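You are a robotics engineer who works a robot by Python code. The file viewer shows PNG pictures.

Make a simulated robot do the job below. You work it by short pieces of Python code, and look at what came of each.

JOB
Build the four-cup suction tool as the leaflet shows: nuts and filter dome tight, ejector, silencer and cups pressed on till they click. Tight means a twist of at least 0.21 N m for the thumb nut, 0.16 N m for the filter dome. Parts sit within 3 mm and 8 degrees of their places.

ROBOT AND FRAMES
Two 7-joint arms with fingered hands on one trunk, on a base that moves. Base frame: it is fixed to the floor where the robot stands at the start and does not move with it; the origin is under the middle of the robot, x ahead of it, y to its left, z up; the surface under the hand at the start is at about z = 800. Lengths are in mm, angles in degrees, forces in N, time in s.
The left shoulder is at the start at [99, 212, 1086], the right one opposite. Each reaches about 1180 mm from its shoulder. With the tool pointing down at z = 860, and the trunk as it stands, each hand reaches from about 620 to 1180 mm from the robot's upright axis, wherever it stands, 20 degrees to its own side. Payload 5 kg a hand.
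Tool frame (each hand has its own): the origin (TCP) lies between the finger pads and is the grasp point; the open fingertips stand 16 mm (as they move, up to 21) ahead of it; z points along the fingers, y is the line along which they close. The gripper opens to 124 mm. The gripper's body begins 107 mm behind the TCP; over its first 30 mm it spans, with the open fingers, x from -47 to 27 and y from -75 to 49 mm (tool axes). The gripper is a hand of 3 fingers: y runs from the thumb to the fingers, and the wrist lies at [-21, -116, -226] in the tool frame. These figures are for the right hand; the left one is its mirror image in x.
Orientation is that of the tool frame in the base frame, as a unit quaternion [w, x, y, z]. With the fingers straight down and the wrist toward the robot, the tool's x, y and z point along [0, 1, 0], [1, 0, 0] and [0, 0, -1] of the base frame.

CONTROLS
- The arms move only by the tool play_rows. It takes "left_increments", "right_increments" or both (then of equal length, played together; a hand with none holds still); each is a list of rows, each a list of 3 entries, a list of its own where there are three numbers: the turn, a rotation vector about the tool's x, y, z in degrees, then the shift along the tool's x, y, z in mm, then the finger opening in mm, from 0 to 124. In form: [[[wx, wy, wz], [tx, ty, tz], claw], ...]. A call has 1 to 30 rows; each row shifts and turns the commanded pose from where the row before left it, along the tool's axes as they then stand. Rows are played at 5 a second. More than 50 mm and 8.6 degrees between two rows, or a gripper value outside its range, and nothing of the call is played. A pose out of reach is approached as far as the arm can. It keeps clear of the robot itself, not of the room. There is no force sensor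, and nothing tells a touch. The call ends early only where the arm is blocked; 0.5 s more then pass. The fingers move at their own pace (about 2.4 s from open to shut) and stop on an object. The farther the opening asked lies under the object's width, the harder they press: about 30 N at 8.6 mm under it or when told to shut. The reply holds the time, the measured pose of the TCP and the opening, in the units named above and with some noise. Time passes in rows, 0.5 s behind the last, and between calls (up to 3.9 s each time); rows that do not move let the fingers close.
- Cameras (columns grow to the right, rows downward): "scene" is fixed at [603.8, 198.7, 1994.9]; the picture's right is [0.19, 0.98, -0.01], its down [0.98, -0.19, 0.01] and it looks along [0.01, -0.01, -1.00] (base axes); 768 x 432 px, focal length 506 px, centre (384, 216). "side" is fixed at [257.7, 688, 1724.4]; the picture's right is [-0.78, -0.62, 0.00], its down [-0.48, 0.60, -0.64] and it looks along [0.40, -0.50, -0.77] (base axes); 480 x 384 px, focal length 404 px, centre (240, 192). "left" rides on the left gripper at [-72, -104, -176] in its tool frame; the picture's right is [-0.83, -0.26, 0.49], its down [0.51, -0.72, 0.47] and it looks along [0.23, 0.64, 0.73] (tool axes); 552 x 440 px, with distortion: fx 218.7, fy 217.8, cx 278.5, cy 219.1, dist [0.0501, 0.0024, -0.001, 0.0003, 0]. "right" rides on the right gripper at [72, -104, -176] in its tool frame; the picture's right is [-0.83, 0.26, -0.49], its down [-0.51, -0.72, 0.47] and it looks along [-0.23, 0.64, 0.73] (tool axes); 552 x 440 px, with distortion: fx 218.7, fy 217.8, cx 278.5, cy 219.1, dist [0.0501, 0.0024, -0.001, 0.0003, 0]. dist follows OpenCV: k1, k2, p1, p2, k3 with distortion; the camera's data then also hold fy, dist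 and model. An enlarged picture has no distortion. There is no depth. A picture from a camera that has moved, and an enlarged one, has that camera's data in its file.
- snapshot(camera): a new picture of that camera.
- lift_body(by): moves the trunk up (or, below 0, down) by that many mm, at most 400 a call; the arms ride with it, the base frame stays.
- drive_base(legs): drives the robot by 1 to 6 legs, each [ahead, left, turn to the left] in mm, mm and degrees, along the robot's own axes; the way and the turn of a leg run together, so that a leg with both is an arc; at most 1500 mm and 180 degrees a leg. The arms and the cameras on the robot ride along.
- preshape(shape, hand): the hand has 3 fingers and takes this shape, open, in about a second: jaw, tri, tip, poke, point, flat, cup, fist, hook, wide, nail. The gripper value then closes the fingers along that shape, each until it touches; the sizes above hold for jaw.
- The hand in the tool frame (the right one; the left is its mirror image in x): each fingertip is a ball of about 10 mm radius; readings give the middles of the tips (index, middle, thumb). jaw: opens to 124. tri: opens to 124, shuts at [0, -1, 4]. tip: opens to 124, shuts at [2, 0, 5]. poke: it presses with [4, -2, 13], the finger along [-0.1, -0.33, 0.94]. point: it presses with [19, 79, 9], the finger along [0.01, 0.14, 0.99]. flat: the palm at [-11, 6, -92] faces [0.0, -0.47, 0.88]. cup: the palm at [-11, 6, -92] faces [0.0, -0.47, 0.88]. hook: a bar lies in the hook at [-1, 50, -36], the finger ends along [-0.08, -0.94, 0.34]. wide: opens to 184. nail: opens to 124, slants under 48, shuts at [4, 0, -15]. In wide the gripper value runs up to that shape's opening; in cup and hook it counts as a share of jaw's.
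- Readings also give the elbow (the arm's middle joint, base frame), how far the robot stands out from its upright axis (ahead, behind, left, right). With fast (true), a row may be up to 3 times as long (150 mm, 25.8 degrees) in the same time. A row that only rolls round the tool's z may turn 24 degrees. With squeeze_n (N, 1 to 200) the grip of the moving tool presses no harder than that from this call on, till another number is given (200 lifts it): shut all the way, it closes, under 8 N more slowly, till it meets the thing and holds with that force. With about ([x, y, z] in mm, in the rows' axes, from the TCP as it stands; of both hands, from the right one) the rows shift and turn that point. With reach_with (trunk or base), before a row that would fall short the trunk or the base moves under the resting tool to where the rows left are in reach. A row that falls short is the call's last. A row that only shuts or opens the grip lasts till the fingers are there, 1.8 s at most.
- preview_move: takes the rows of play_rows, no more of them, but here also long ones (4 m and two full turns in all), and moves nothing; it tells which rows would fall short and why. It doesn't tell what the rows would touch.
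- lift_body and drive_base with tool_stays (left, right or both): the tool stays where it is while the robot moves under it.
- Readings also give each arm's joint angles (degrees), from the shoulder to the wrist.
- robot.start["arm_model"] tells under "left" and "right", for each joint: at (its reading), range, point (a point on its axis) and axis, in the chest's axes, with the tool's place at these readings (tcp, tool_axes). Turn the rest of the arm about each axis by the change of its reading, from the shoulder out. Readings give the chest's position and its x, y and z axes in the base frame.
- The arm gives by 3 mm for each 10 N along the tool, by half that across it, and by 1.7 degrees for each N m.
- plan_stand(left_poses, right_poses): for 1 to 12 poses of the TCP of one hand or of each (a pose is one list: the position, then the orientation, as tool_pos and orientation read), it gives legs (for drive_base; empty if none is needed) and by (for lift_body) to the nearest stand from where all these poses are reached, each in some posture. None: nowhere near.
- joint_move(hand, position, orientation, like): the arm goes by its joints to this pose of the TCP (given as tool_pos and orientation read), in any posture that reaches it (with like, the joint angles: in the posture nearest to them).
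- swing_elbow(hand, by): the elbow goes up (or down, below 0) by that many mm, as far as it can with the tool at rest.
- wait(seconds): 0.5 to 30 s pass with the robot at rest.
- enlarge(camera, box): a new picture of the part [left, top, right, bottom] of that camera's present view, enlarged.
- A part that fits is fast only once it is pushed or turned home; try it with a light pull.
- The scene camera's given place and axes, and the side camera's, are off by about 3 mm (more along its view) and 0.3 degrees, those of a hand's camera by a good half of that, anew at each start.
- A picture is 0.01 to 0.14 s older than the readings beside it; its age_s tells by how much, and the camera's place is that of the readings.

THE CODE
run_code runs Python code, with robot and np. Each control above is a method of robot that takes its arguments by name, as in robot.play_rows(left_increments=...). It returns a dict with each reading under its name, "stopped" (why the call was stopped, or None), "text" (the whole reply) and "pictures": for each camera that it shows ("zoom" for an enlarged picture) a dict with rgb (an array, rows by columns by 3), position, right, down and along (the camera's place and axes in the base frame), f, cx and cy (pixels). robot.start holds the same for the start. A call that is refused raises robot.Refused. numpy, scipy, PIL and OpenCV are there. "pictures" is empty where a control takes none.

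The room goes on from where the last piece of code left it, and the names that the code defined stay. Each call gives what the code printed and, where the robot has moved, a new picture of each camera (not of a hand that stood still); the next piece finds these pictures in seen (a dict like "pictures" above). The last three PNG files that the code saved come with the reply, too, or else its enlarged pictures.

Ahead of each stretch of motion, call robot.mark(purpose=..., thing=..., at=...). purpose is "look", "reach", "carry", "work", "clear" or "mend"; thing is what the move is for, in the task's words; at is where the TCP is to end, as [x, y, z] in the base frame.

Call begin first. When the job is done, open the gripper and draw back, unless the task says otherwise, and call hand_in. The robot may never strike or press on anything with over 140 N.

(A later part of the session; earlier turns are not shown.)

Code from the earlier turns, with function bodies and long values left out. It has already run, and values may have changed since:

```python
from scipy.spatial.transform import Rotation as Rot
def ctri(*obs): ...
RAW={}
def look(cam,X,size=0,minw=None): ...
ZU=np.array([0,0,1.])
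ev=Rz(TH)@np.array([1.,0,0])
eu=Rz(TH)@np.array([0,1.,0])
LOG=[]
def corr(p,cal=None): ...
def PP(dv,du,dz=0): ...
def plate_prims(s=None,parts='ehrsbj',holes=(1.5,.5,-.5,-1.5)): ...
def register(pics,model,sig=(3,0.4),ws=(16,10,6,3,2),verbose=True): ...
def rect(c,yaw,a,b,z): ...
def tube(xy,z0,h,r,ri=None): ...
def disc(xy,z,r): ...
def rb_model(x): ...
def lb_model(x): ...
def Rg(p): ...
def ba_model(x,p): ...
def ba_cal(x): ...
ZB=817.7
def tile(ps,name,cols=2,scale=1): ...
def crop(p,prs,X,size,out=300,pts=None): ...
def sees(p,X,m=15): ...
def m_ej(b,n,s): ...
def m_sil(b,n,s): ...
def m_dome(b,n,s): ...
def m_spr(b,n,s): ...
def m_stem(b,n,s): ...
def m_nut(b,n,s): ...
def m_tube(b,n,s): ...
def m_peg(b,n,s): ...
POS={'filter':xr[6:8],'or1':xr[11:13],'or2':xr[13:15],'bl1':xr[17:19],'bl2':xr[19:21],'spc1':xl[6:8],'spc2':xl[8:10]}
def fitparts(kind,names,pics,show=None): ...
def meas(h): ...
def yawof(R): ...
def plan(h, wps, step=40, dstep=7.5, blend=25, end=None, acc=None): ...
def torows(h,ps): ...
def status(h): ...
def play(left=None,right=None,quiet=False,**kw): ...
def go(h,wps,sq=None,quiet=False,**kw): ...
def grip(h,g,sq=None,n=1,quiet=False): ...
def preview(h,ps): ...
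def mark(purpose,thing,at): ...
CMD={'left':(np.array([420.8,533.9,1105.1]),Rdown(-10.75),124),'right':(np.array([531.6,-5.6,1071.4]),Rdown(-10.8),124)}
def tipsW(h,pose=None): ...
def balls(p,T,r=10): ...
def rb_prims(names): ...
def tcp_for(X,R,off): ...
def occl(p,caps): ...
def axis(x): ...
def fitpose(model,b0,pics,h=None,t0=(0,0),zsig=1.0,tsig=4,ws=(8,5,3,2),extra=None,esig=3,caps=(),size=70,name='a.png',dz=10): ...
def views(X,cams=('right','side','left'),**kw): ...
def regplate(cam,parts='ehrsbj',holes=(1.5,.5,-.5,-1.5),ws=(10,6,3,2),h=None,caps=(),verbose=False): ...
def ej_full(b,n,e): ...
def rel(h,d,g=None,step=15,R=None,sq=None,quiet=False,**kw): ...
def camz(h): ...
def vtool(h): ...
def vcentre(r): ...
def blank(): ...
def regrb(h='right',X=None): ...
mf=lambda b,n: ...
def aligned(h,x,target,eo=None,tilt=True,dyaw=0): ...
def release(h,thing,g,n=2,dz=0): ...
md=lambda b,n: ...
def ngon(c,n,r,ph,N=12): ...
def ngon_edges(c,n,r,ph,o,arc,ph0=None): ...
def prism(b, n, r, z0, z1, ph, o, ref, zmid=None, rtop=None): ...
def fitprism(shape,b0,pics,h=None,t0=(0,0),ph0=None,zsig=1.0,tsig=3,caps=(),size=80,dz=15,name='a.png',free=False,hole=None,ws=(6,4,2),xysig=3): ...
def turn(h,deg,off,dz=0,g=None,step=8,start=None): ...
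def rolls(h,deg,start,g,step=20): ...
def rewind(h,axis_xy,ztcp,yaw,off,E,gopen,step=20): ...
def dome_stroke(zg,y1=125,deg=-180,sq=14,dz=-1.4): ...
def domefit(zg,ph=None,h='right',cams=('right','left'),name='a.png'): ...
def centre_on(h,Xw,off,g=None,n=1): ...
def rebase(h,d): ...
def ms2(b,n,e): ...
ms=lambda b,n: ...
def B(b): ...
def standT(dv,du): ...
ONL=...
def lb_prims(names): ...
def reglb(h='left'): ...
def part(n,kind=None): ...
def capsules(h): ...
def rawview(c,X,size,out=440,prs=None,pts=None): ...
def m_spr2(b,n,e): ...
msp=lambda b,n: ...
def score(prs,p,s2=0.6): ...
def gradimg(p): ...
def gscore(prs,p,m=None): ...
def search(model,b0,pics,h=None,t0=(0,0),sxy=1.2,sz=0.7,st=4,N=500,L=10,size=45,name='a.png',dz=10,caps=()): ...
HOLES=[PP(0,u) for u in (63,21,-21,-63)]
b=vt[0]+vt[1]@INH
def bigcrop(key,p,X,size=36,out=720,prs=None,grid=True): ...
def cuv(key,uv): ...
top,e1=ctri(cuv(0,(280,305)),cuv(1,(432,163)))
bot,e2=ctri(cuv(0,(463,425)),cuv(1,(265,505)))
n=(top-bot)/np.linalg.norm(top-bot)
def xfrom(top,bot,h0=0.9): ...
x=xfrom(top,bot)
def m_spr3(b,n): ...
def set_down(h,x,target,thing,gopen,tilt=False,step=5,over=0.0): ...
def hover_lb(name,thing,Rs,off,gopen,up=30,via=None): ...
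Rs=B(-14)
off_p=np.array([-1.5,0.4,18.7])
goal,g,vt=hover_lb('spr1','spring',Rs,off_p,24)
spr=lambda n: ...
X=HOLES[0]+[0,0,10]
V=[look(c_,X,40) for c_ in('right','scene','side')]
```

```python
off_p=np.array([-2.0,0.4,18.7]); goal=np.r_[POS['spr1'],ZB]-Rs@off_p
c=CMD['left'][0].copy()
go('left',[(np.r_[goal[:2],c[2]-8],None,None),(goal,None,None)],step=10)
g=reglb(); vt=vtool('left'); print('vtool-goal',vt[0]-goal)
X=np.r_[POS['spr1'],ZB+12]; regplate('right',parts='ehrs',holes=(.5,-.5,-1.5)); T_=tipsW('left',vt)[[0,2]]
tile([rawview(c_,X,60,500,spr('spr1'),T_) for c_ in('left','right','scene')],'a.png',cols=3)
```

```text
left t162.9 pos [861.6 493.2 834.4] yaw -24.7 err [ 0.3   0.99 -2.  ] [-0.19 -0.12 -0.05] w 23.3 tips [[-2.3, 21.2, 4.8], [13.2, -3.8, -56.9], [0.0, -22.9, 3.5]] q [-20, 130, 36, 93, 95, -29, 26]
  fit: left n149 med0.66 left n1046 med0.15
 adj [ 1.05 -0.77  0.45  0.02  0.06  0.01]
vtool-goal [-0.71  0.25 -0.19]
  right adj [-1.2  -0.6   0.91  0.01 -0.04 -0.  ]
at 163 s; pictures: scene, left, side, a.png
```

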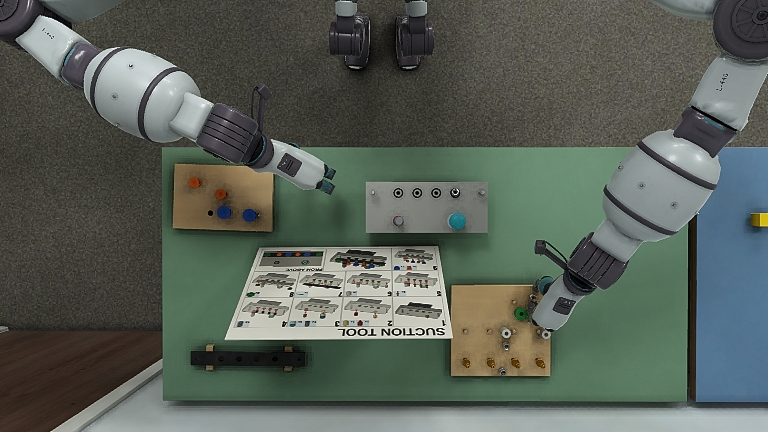

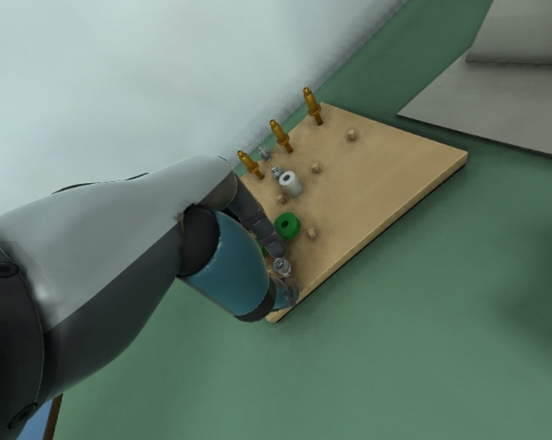

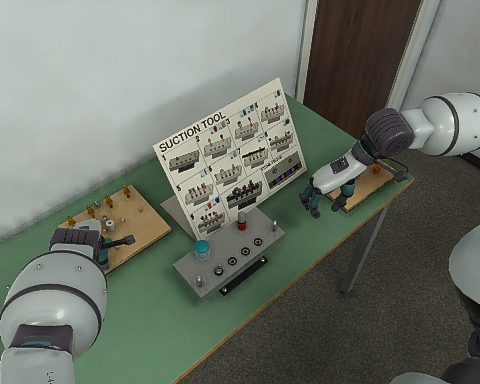

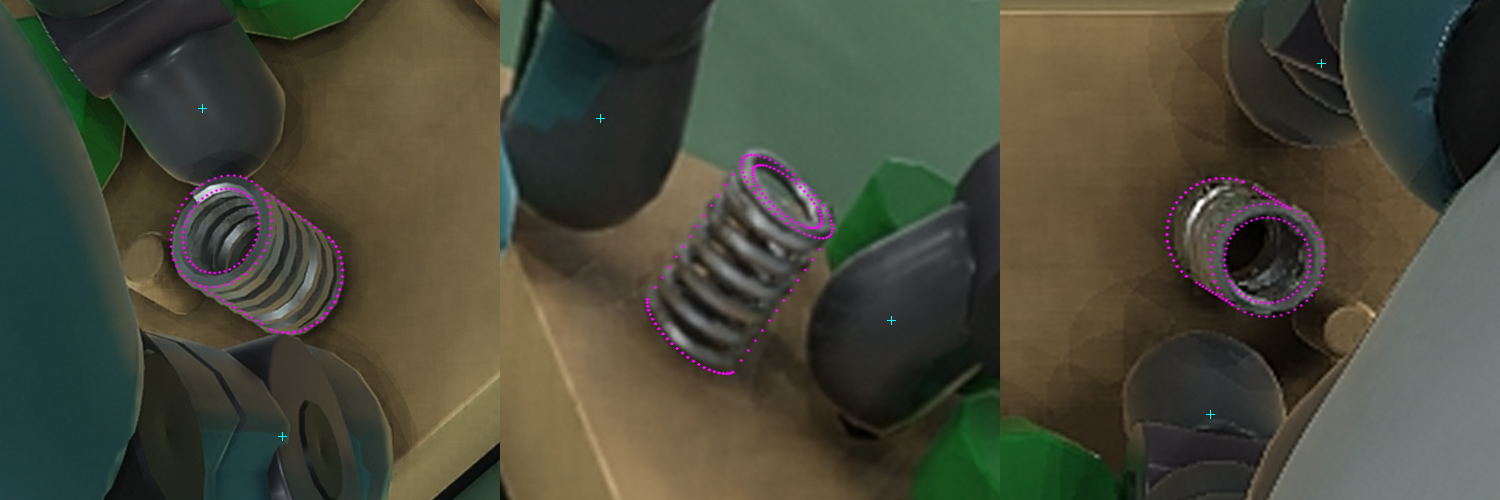

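```python
def carry_to(name,thing,target,R_,inh,up=8,top=965,first=15,via=None,eo=(0,0,0)):
    tp=np.asarray(target)+[0,0,up]-R_@inh-np.asarray(eo); mark('carry',thing,tp-[0,0,up]); c=CMD['left'][0].copy()
    if name in ONL: ONL.remove(name)
    ps=plan('left',[(c+[0,0,first],None,None,10),(np.r_[c[:2],top-5]+[-10,5,0],None,None)]+(via or [])+[(np.r_[tp[:2],top],R_,None),(tp+[0,0,12],None,None,18),(tp,None,None,6)],blend=45)
    t=robot.preview_move(left_increments=torows('left',ps[:30]))['text']
    if not t.startswith('every row'): print(t); raise RuntimeError('reach')
    play(left=ps)
FREE=[.5,-.5,-1.5]
def regboth():
    regplate('left',parts='ehrs',h='left',holes=FREE); regplate('right',parts='ehrs',h='left',holes=FREE); vt=vtool('left'); print('vt-cmd',vt[0]-CMD['left'][0]); return vt
def show_spring(inh,target):
    global V,vt
    vt=regboth(); b=vt[0]+vt[1]@inh; print('b-target',b-target)
    V=[look(c_,b+[0,0,8],60) for c_ in('left','right')]
    tile([bigcrop(i,V[i],b+10*ZU) for i in range(2)],'a.png')
grip('left',0,sq=5)
INH=np.array([-2.4,0.7,18.5]); R_=B(-45)
carry_to('spr1','spring',HOLES[1],R_,INH,up=5.5)
show_spring(INH,HOLES[1])
```

```text
left t164.3 pos [861.6 493.1 834.2] yaw -24.7 err [ 0.3   0.89 -2.2 ] [-0.19 -0.12 -0.05] w 9.8 tips [[-2.6, 14.2, 5.2], [12.6, -5.2, -62.2], [0.1, -15.0, 3.0]] q [-20, 130, 36, 93, 95, -28, 26]
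left t168.6 pos [585.2 314.8 889.9] yaw -55.8 err [ 0.71  1.73 -4.1 ] [-0.07  0.22 -0.11] w 9.6 tips [[-2.6, 14.2, 5.2], [12.9, -4.2, -69.0], [0.1, -15.0, 3.0]] q [-7, 129, 39, 129, 86, -31, 32]
  left adj [ 0.26 -1.71  0.57  0.08  0.01  0.12]
  right adj [-1.21 -0.59  0.93 -0.   -0.04  0.  ]
vt-cmd [-0.74  1.38 -1.3 ]
b-target [-0.77  1.34  4.21]
at 169 s; pictures: scene, left, side, a.png
```

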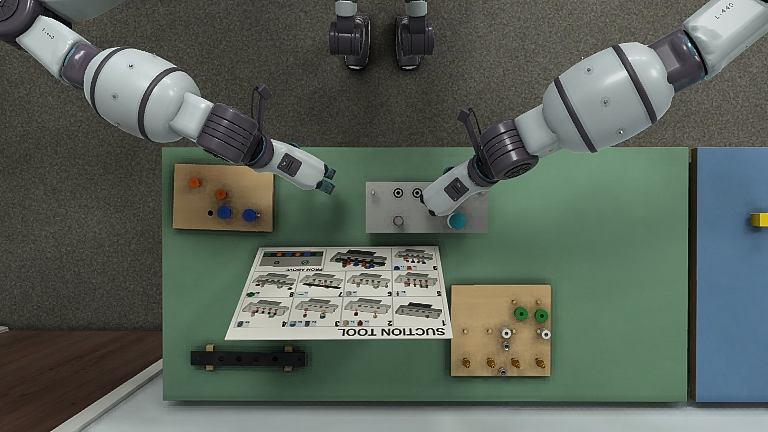

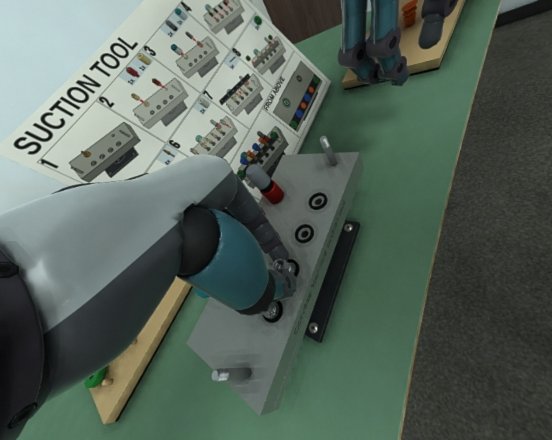

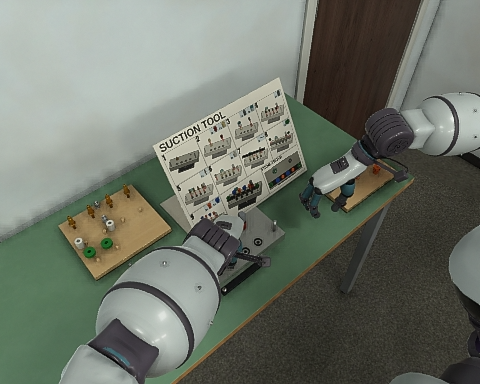

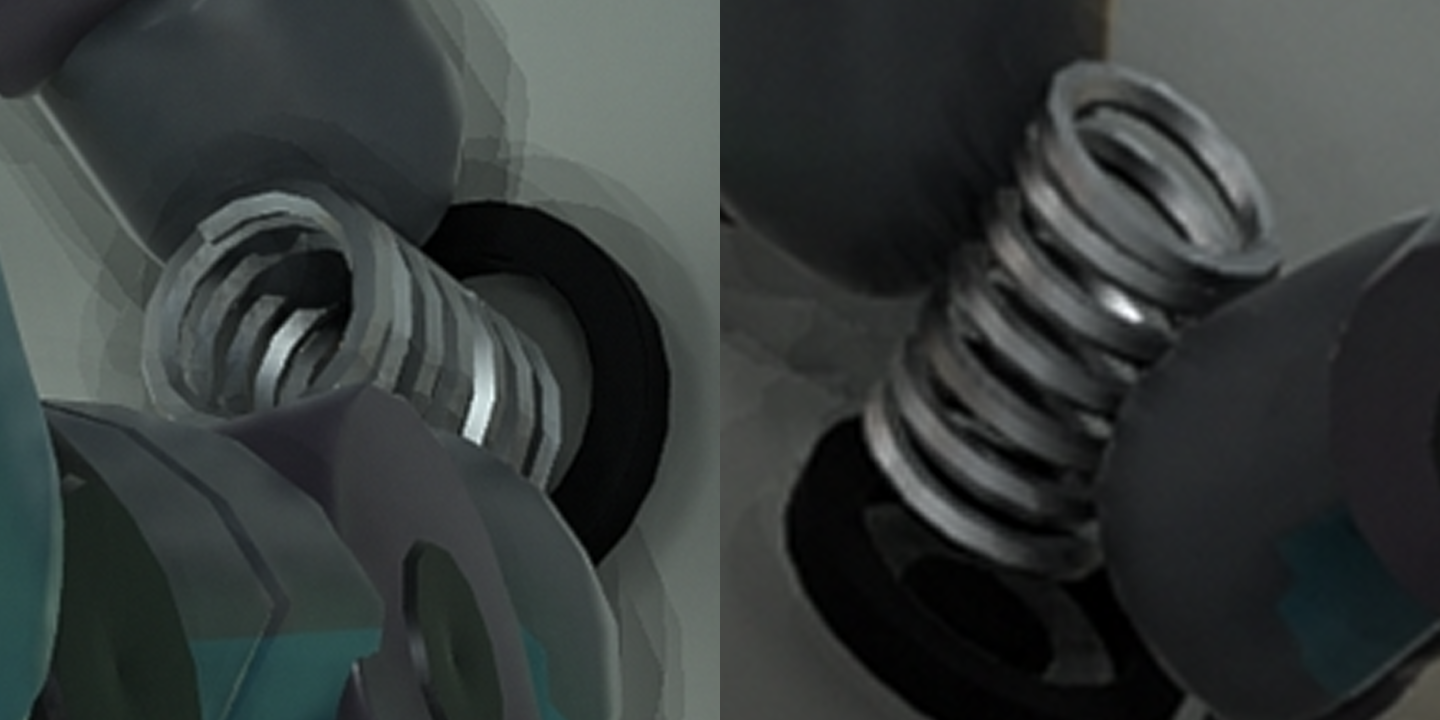

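```python
def picks(t0,t1,b0_,b1_,target):
    top,e1=ctri(cuv(0,t0),cuv(1,t1)); bot,e2=ctri(cuv(0,b0_),cuv(1,b1_)); x=xfrom(top,bot)
    print('foot-target',x[:3]-target,'tilt',x[3:],'len %.1f'%np.linalg.norm(top-bot),e1,e2); return x
x=picks((264,313),(444,168),(451,433),(265,492),HOLES[1]); INH=vt[1].T@(x[:3]-vt[0]); print(INH)
d=HOLES[1]-x[:3]
rel('left',[d[0],d[1],-0.8],step=3)
vt=regboth(); b=vt[0]+vt[1]@INH; print('b-target',b-HOLES[1]); blank()
```

```text
foot-target [-1.59  2.24  4.51] tilt [0.1  1.48] len 19.0 [0.13 0.13] [0.07 0.07]
[-2.58 -0.51 18.19]
left t169.1 pos [586.3 312.5 891.7] yaw -55.8 err [ 0.22  1.67 -1.5 ] [-0.07  0.22 -0.11] w 9.6 tips [[-2.6, 14.2, 5.2], [12.9, -4.2, -69.0], [0.1, -15.0, 3.0]] q [-8, 130, 40, 129, 86, -31, 32]
  left adj [ 0.98 -1.6  -0.18  0.02  0.02  0.08]
  right adj [-1.21 -0.6   0.91  0.01 -0.04 -0.02]
vt-cmd [-0.66  0.92 -0.62]
b-target [ 0.07 -0.45  4.39]
at 169 s; pictures: scene, side, a.png
```

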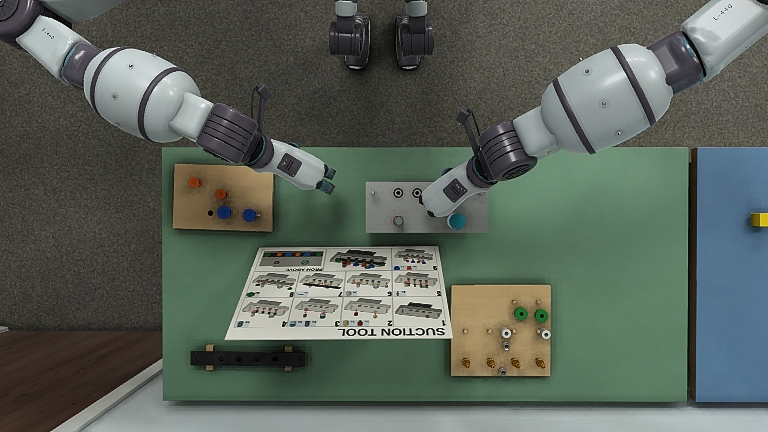

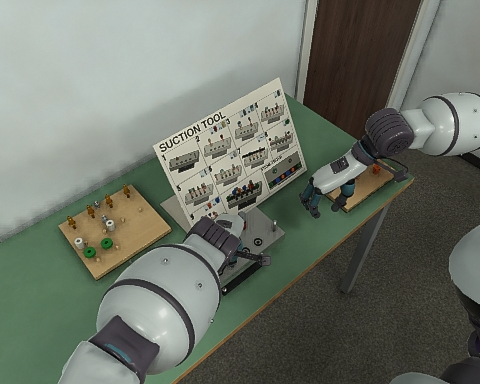

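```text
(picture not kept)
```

```python
rel('left',[0,0.3,-4.3],step=3)
vt=regboth(); b=vt[0]+vt[1]@INH; print('b-target',b-HOLES[1])
tile([rawview(c_,HOLES[1]+[0,0,10],40,500,m_spr3(HOLES[1],ZU)) for c_ in('left','right')],'a.png')
```

```text
left t169.7 pos [586.8 313.  889.3] yaw -55.8 err [0.72 1.87 0.4 ] [-0.03  0.11 -0.11] w 9.6 tips [[-2.6, 14.2, 5.2], [12.9, -4.2, -69.0], [0.1, -15.0, 3.0]] q [-8, 130, 39, 129, 85, -30, 32]
  left adj [ 1.16 -0.8  -0.02  0.05  0.07  0.09]
  right adj [-1.23 -0.56  0.87  0.   -0.04 -0.01]
vt-cmd [-0.63  0.69  0.39]
b-target [ 0.11 -0.38  1.1 ]
at 170 s; pictures: scene, left, side, a.png
```

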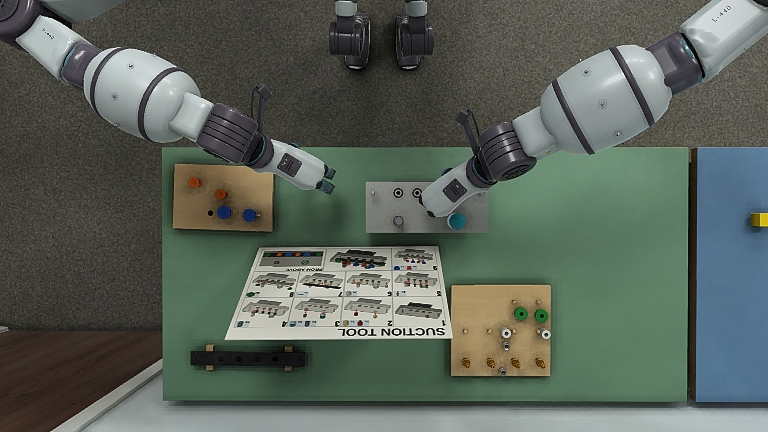

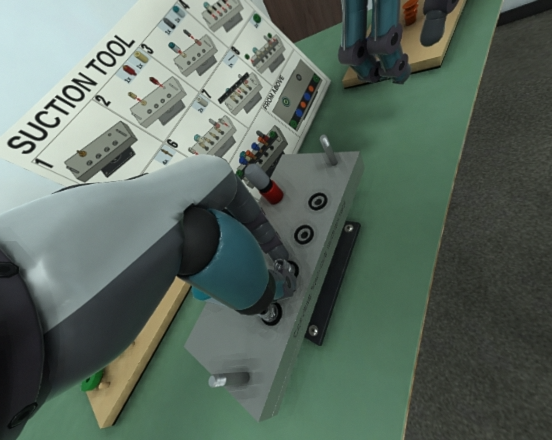

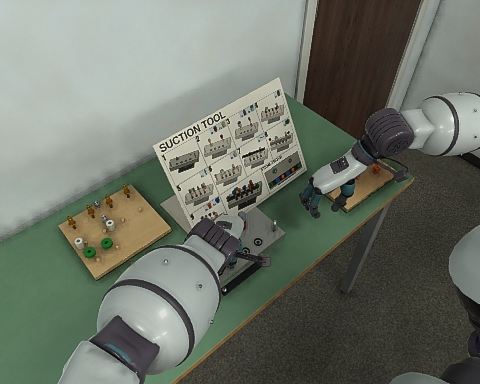

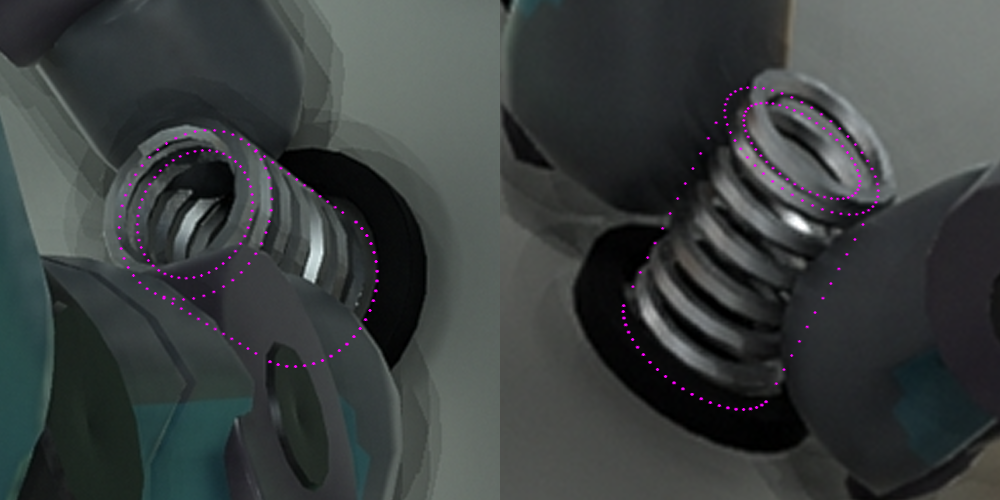

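```python
rel('left',[0,0.2,-1.0],step=2)
vt=regboth(); b=vt[0]+vt[1]@INH; print('b-target',b-HOLES[1])
ims=[rawview(c_,HOLES[1]+[0,0,10],40,450,m_spr3(HOLES[1],ZU)) for c_ in('left','right')]
release('left','spring',25)
vt=regboth()
ims+=[rawview(c_,HOLES[1]+[0,0,10],40,450,m_spr3(HOLES[1],ZU)) for c_ in('left','right')]
tile(ims,'a.png',cols=4)
```

```text
left t170.1 pos [586.9 313.1 886.8] yaw -55.8 err [ 0.82  1.77 -1.1 ] [-0.07  0.22 -0.11] w 9.6 tips [[-2.6, 14.2, 5.2], [12.9, -4.2, -69.0], [0.1, -15.0, 3.0]] q [-8, 130, 39, 129, 85, -30, 32]
  left adj [ 1.06 -1.03 -0.21  0.01  0.07  0.02]
  right adj [-1.2  -0.52  0.76  0.01 -0.04 -0.01]
vt-cmd [-0.68  0.46  0.24]
b-target [ 0.09 -0.43 -0.05]
  left adj [ 1.07 -1.04 -0.21  0.01  0.07  0.02]
  right adj [-1.16 -0.56  0.84  0.   -0.05  0.  ]
vt-cmd [-0.67  0.53  0.36]
at 172 s; pictures: scene, left, side, a.png
```

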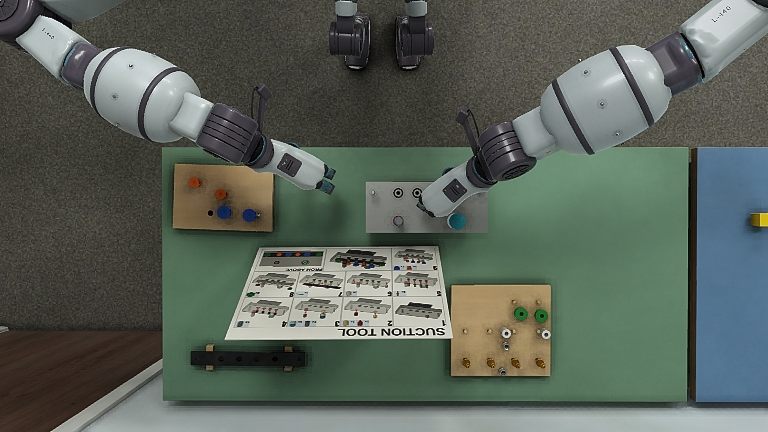

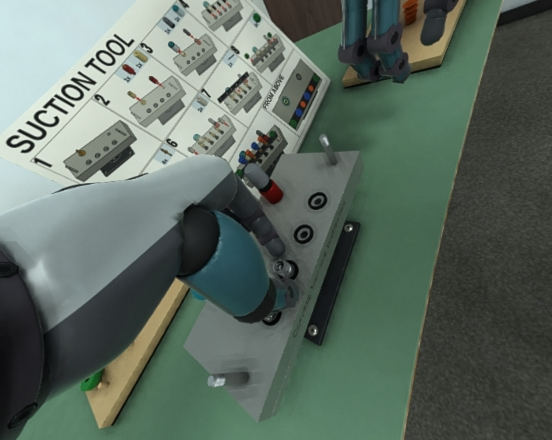

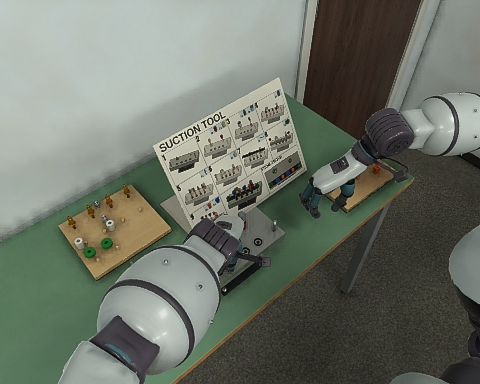

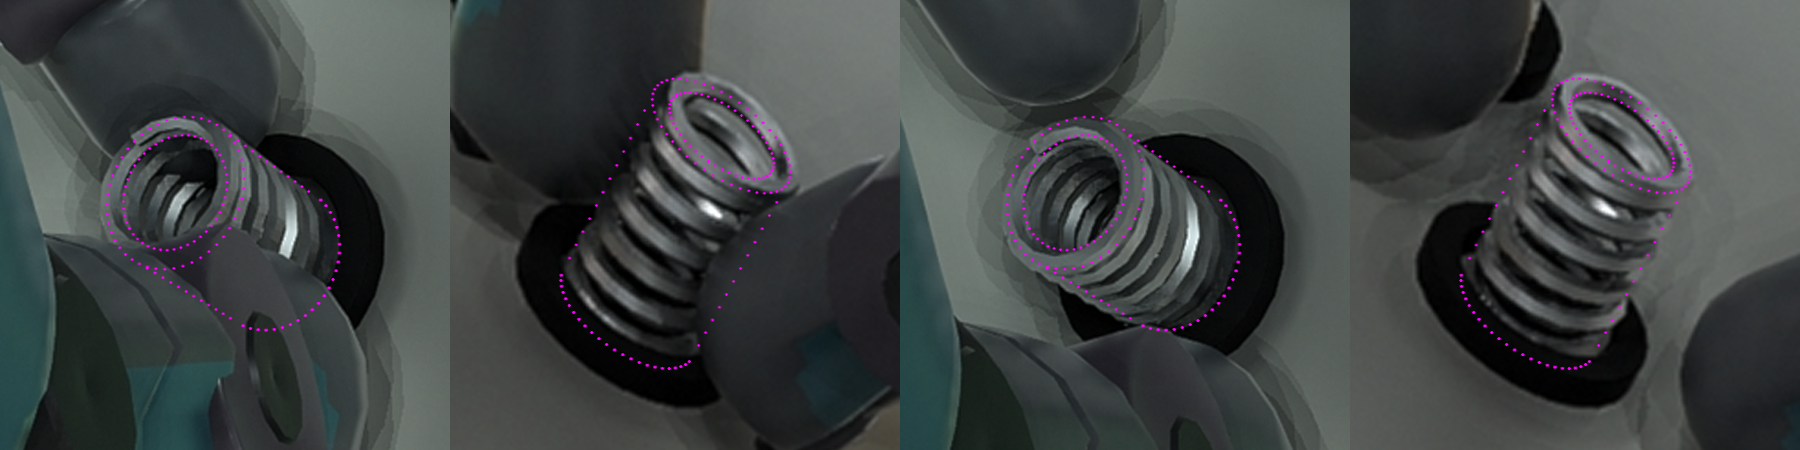

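```python
rebase('left',vt[0]-CMD['left'][0]); FREE=[-.5,-1.5]
gp=HOLES[0]-1.4*ev-0.9*eu-R_@np.array([-2.3,0.2,19.5]); mark('mend','spring',gp); c=CMD['left'][0].copy()
go('left',[(c+[0,0,32],None,None,12),(gp+[0,0,31],None,None,15),(gp,None,None,9)],blend=10)
vt=regboth(); print('vt-goal',vt[0]-gp)
X=HOLES[0]+[0,0,10]; V=[look(c_,X,60) for c_ in('left','right')]
tile([bigcrop(i,V[i],X) for i in range(2)],'a.png')
```

```text
left t174.2 pos [592.5 353.8 887.7] yaw -55.8 err [ 1.56  0.56 -1.8 ] [-0.07  0.22 -0.11] w 24.5 tips [[-2.0, 22.7, 4.6], [13.4, -4.3, -57.2], [0.4, -24.1, 3.8]] q [-6, 124, 37, 129, 90, -32, 23]
  left adj [ 0.32  0.62 -0.49  0.    0.04  0.1 ]
  right adj [-1.17 -0.52  0.98 -0.   -0.06  0.03]
vt-cmd [ 0.12 -0.08 -0.61]
vt-goal [ 0.12 -0.08 -0.61]
at 174 s; pictures: scene, left, side, a.png
```

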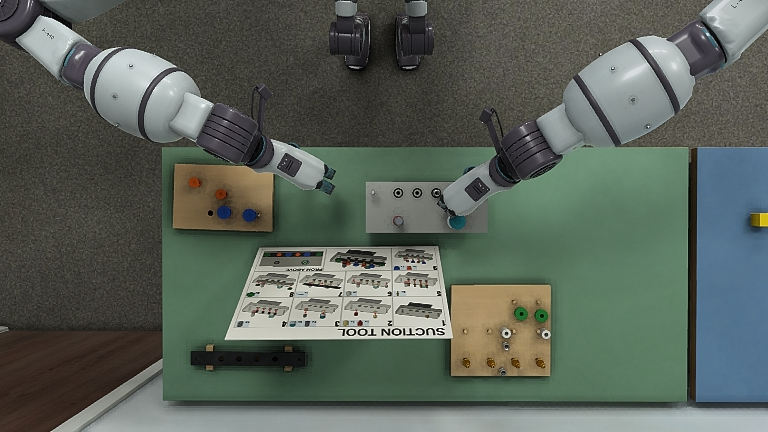

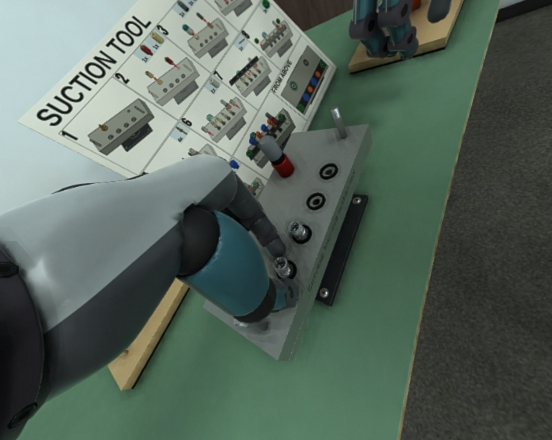

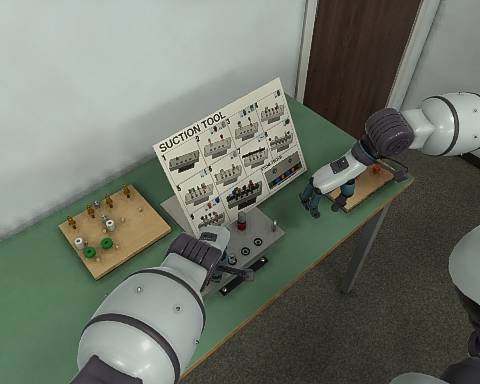

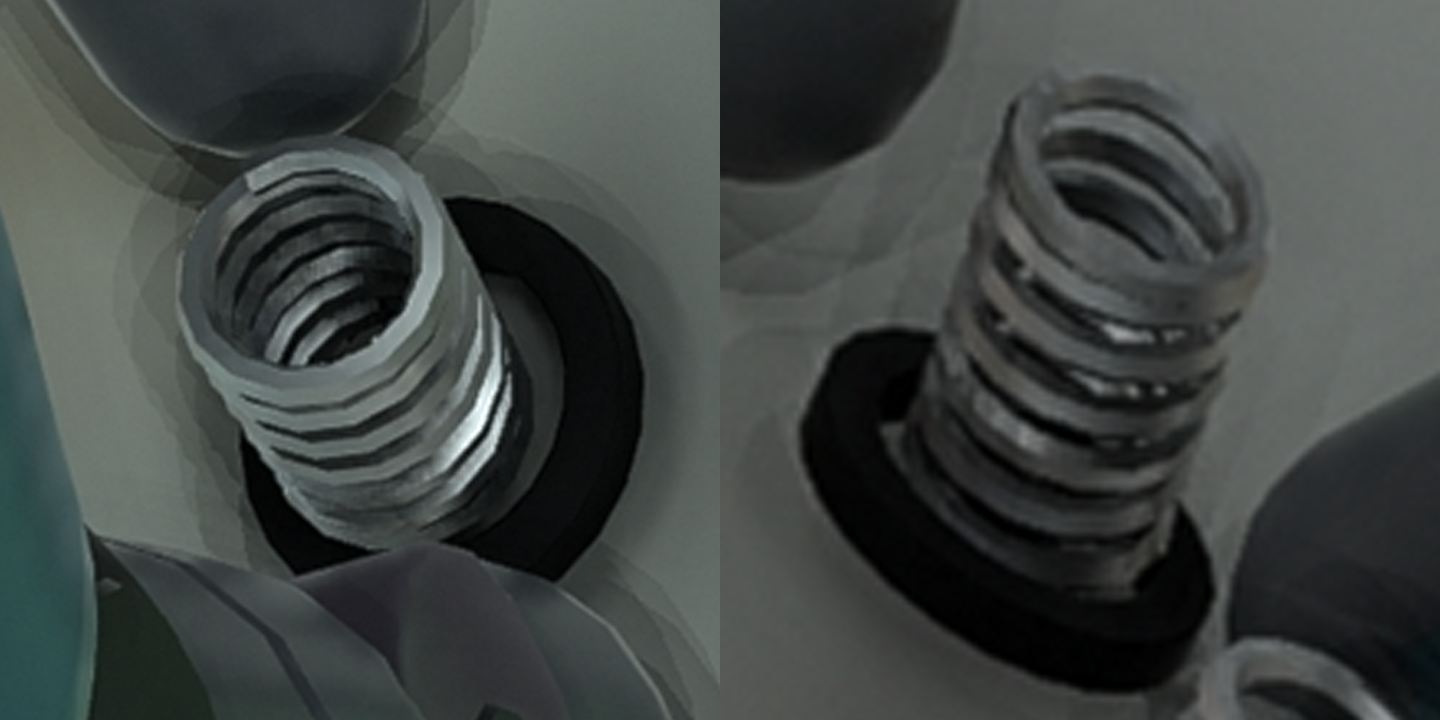

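```python
x=picks((314,263),(420,180),(410,432),(313,490),HOLES[0]); print('at pinch height',vt[1].T@(x[:3]+axis(x)*13-vt[0]))
grip('left',0,sq=5)
vt=regboth()
V=[look(c_,X,60) for c_ in('left','right')]
tile([bigcrop(i,V[i],X,prs=m_spr3(x[:3],axis(x))) for i in range(2)],'a.png')
```

```text
foot-target [1.59 1.4  1.12] tilt [  9.16 -12.13] len 19.1 [0.05 0.05] [0.31 0.31]
at pinch height [-2.01  0.32  5.23]
left t175.7 pos [592.8 353.3 887.8] yaw -55.8 err [ 1.86  0.06 -1.7 ] [-0.07  0.22 -0.11] w 9.6 tips [[-3.5, 11.8, 5.1], [12.1, -3.7, -63.9], [-0.2, -17.1, 3.7]] q [-6, 124, 37, 129, 89, -32, 23]
  left adj [ 0.32  0.33 -0.55 -0.03  0.04  0.12]
  right adj [-1.2  -0.56  0.8   0.   -0.05  0.  ]
vt-cmd [ 0.31 -0.6  -0.37]
at 176 s; pictures: scene, left, side, a.png
```

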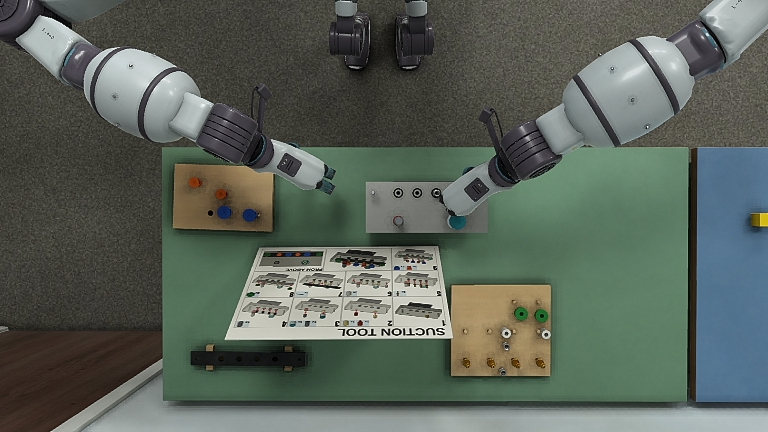

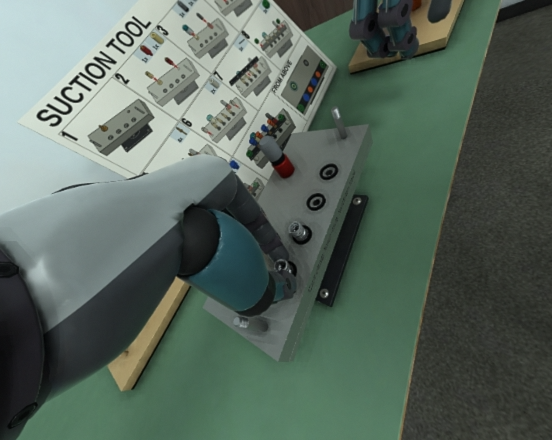

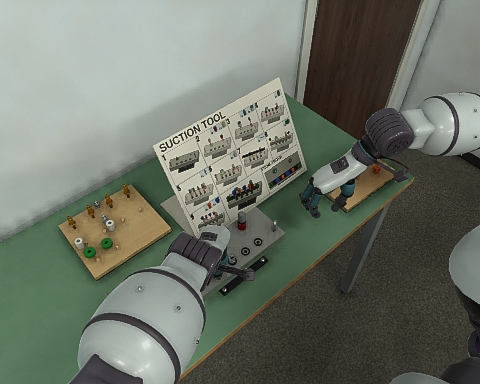

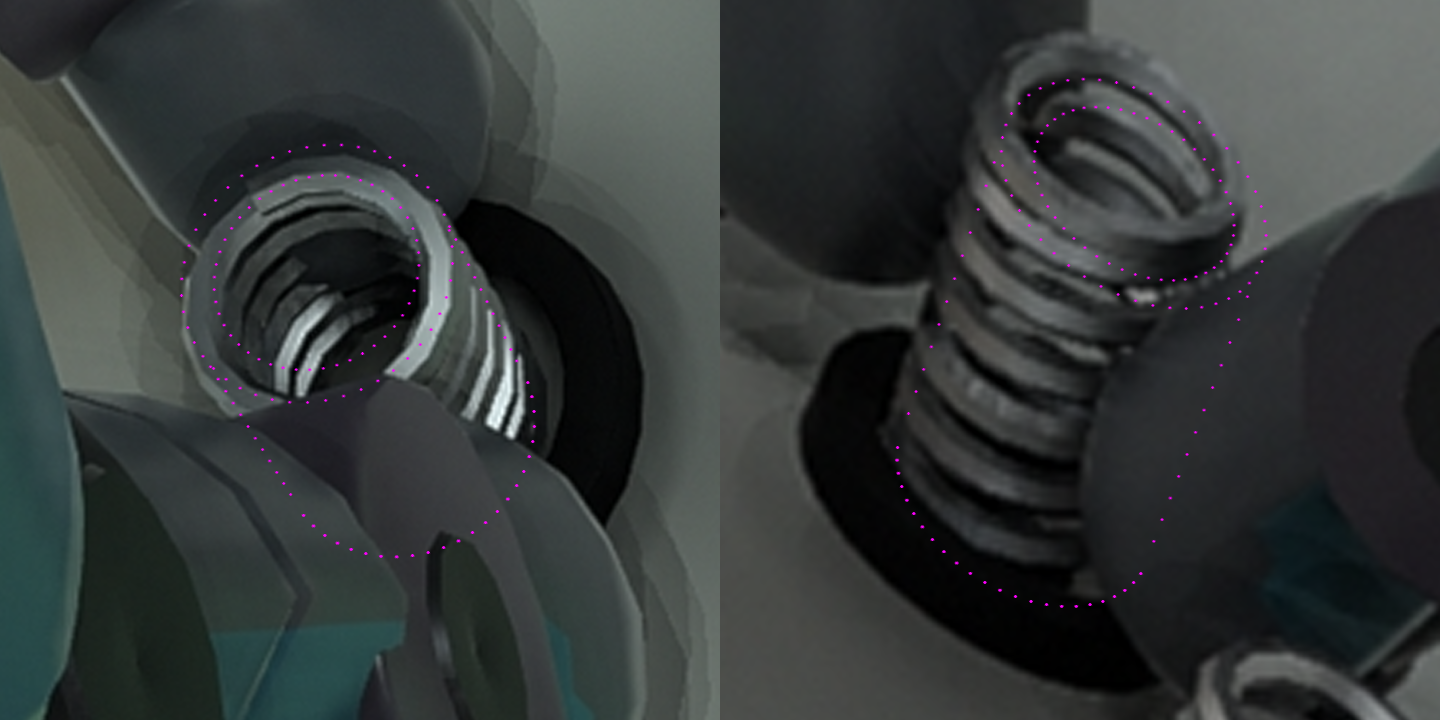

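```python
x=picks((319,283),(391,140),(418,450),(288,462),HOLES[0]); INH=vt[1].T@(x[:3]-vt[0]); NH=vt[1].T@axis(x)
p1,R1=aligned('left',x,HOLES[0]+[0,0,4.5]); c=CMD['left'][0].copy()
go('left',[(c+[0,0,2.5],None,None,3),(p1,R1,None,4)],step=4,dstep=4,blend=1)
show_spring(INH,HOLES[0])
```

```text
foot-target [0.41 2.42 1.63] tilt [  8.44 -12.46] len 19.5 [0.17 0.17] [0.17 0.17]
left t177.1 pos [594.5 352.9 891.4] yaw -55.9 err [ 0.17 -0.49 -0.65] [ 0.05 -0.14 -0.17] w 9.5 tips [[-3.5, 11.8, 5.1], [12.2, -4.0, -68.2], [-0.2, -17.1, 3.7]] q [-13, 119, 44, 122, 115, -34, 2]
  left adj [ 0.32 -1.05  0.07  0.03  0.03  0.  ]
  right adj [-1.11 -0.52  0.87  0.01 -0.04  0.01]
vt-cmd [-0.13 -0.09 -0.51]
b-target [-0.3   0.57  4.32]
at 177 s; pictures: scene, left, side, a.png
```

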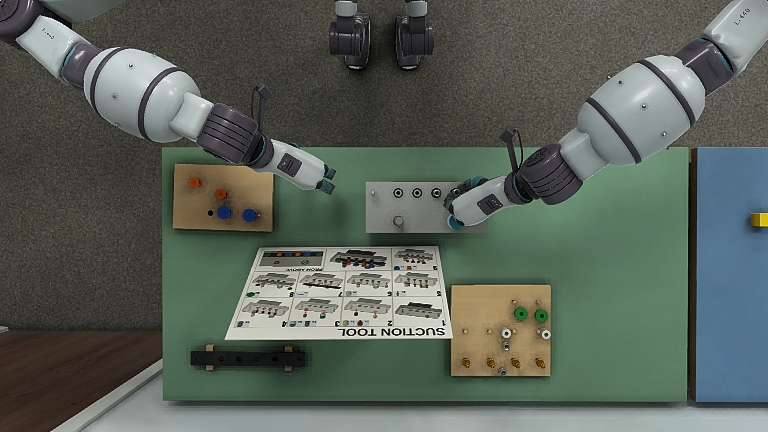

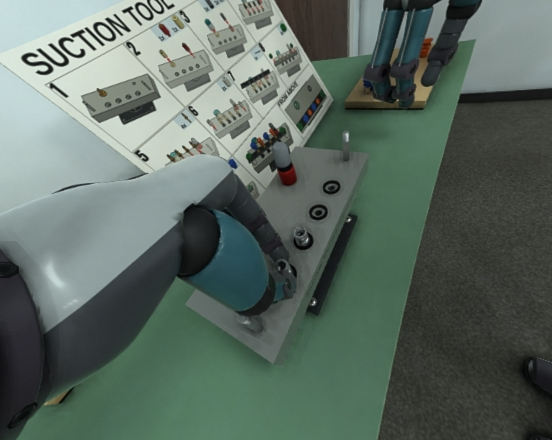

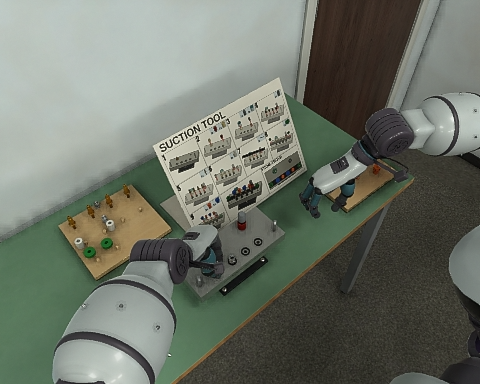

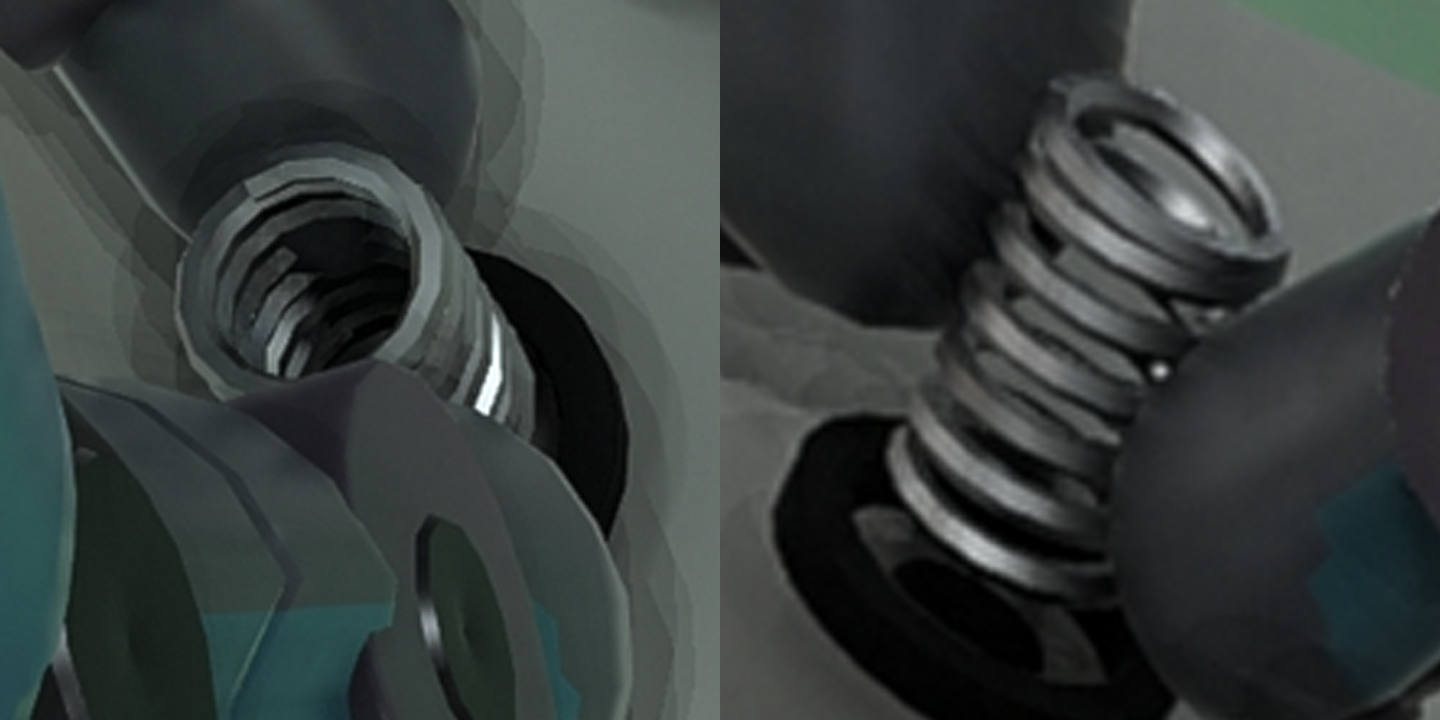

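```python
x=picks((310,272),(449,173),(415,425),(288,520),HOLES[0]); INH=vt[1].T@(x[:3]-vt[0])
def lower_in(target,INH,h='left',first=0.5,over=0.2):
    global vt
    b=vt[0]+vt[1]@INH; d=target-b
    rel(h,[d[0],d[1],-first],step=3,quiet=True); vt=regboth(); b=vt[0]+vt[1]@INH; d=target-b; print('b-target',-d)
    if np.linalg.norm(d[:2])>0.6:
        rel(h,[d[0],d[1],0],step=3,quiet=True); vt=regboth(); b=vt[0]+vt[1]@INH; d=target-b; print('b-target',-d)
    rel(h,[0.7*d[0],0.7*d[1],d[2]-over],step=2.5); vt=regboth(); b=vt[0]+vt[1]@INH; print('b-target',b-target)
lower_in(HOLES[0],INH)
tile([rawview(c_,HOLES[0]+[0,0,10],40,500,m_spr3(HOLES[0],ZU)) for c_ in('left','right')],'a.png')
```

```text
foot-target [-0.7   0.06  4.75] tilt [-1.2   0.96] len 18.8 [0.01 0.01] [0.26 0.26]
  left adj [ 0.99 -1.74 -0.03  0.08  0.08  0.05]
  right adj [-1.12 -0.46  0.91  0.   -0.05  0.01]
vt-cmd [-0.64 -0.18 -0.21]
b-target [-0.49 -0.11  4.55]
left t178.1 pos [595.9 352.9 889.3] yaw -55.9 err [ 0.53 -0.5   2.5 ] [-0.26 -0.73 -0.23] w 9.5 tips [[-3.5, 11.8, 5.1], [12.8, -3.8, -69.3], [-0.2, -17.1, 3.7]] q [-13, 119, 44, 122, 115, -34, 3]
  left adj [ 0.73 -1.4   0.28  0.05  0.05  0.03]
  right adj [-1.62 -0.69  0.46  0.05 -0.09 -0.  ]
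vt-cmd [-0.51 -0.56  3.99]
b-target [ 0.11 -0.45  3.96]
at 178 s; pictures: scene, side, a.png
```

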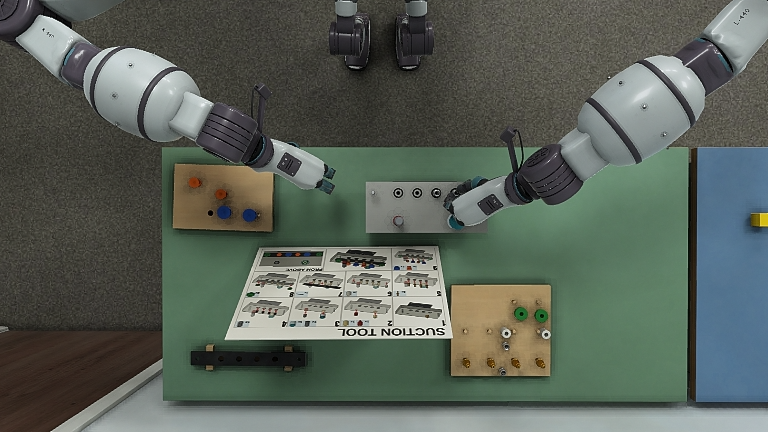

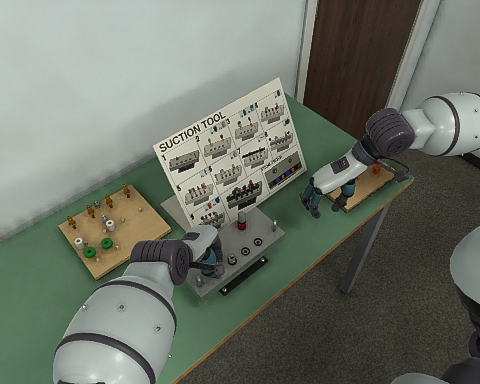

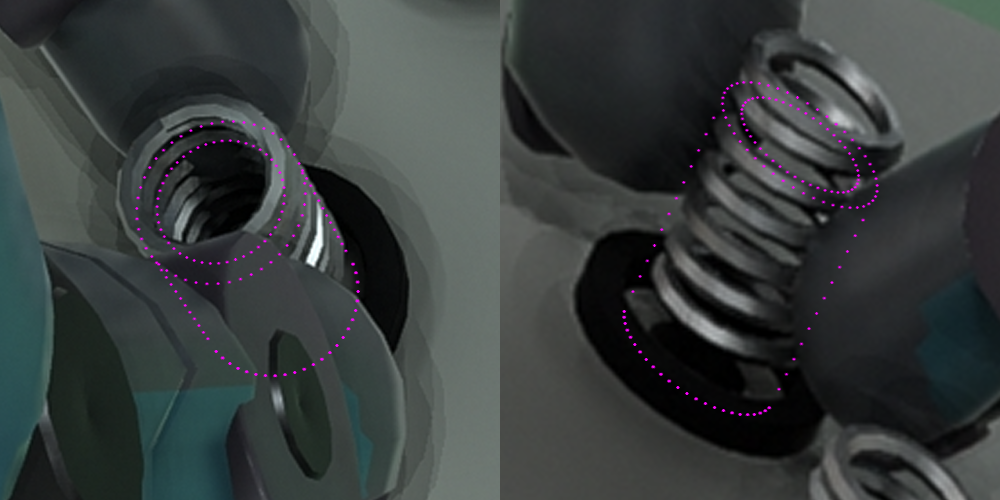

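```python
tile([rawview(c_,HOLES[0]+25*ev+[0,0,35],130,600) for c_ in('right','side','scene')],'a.png',cols=3)
```

```text
at 178 s; pictures: a.png
```

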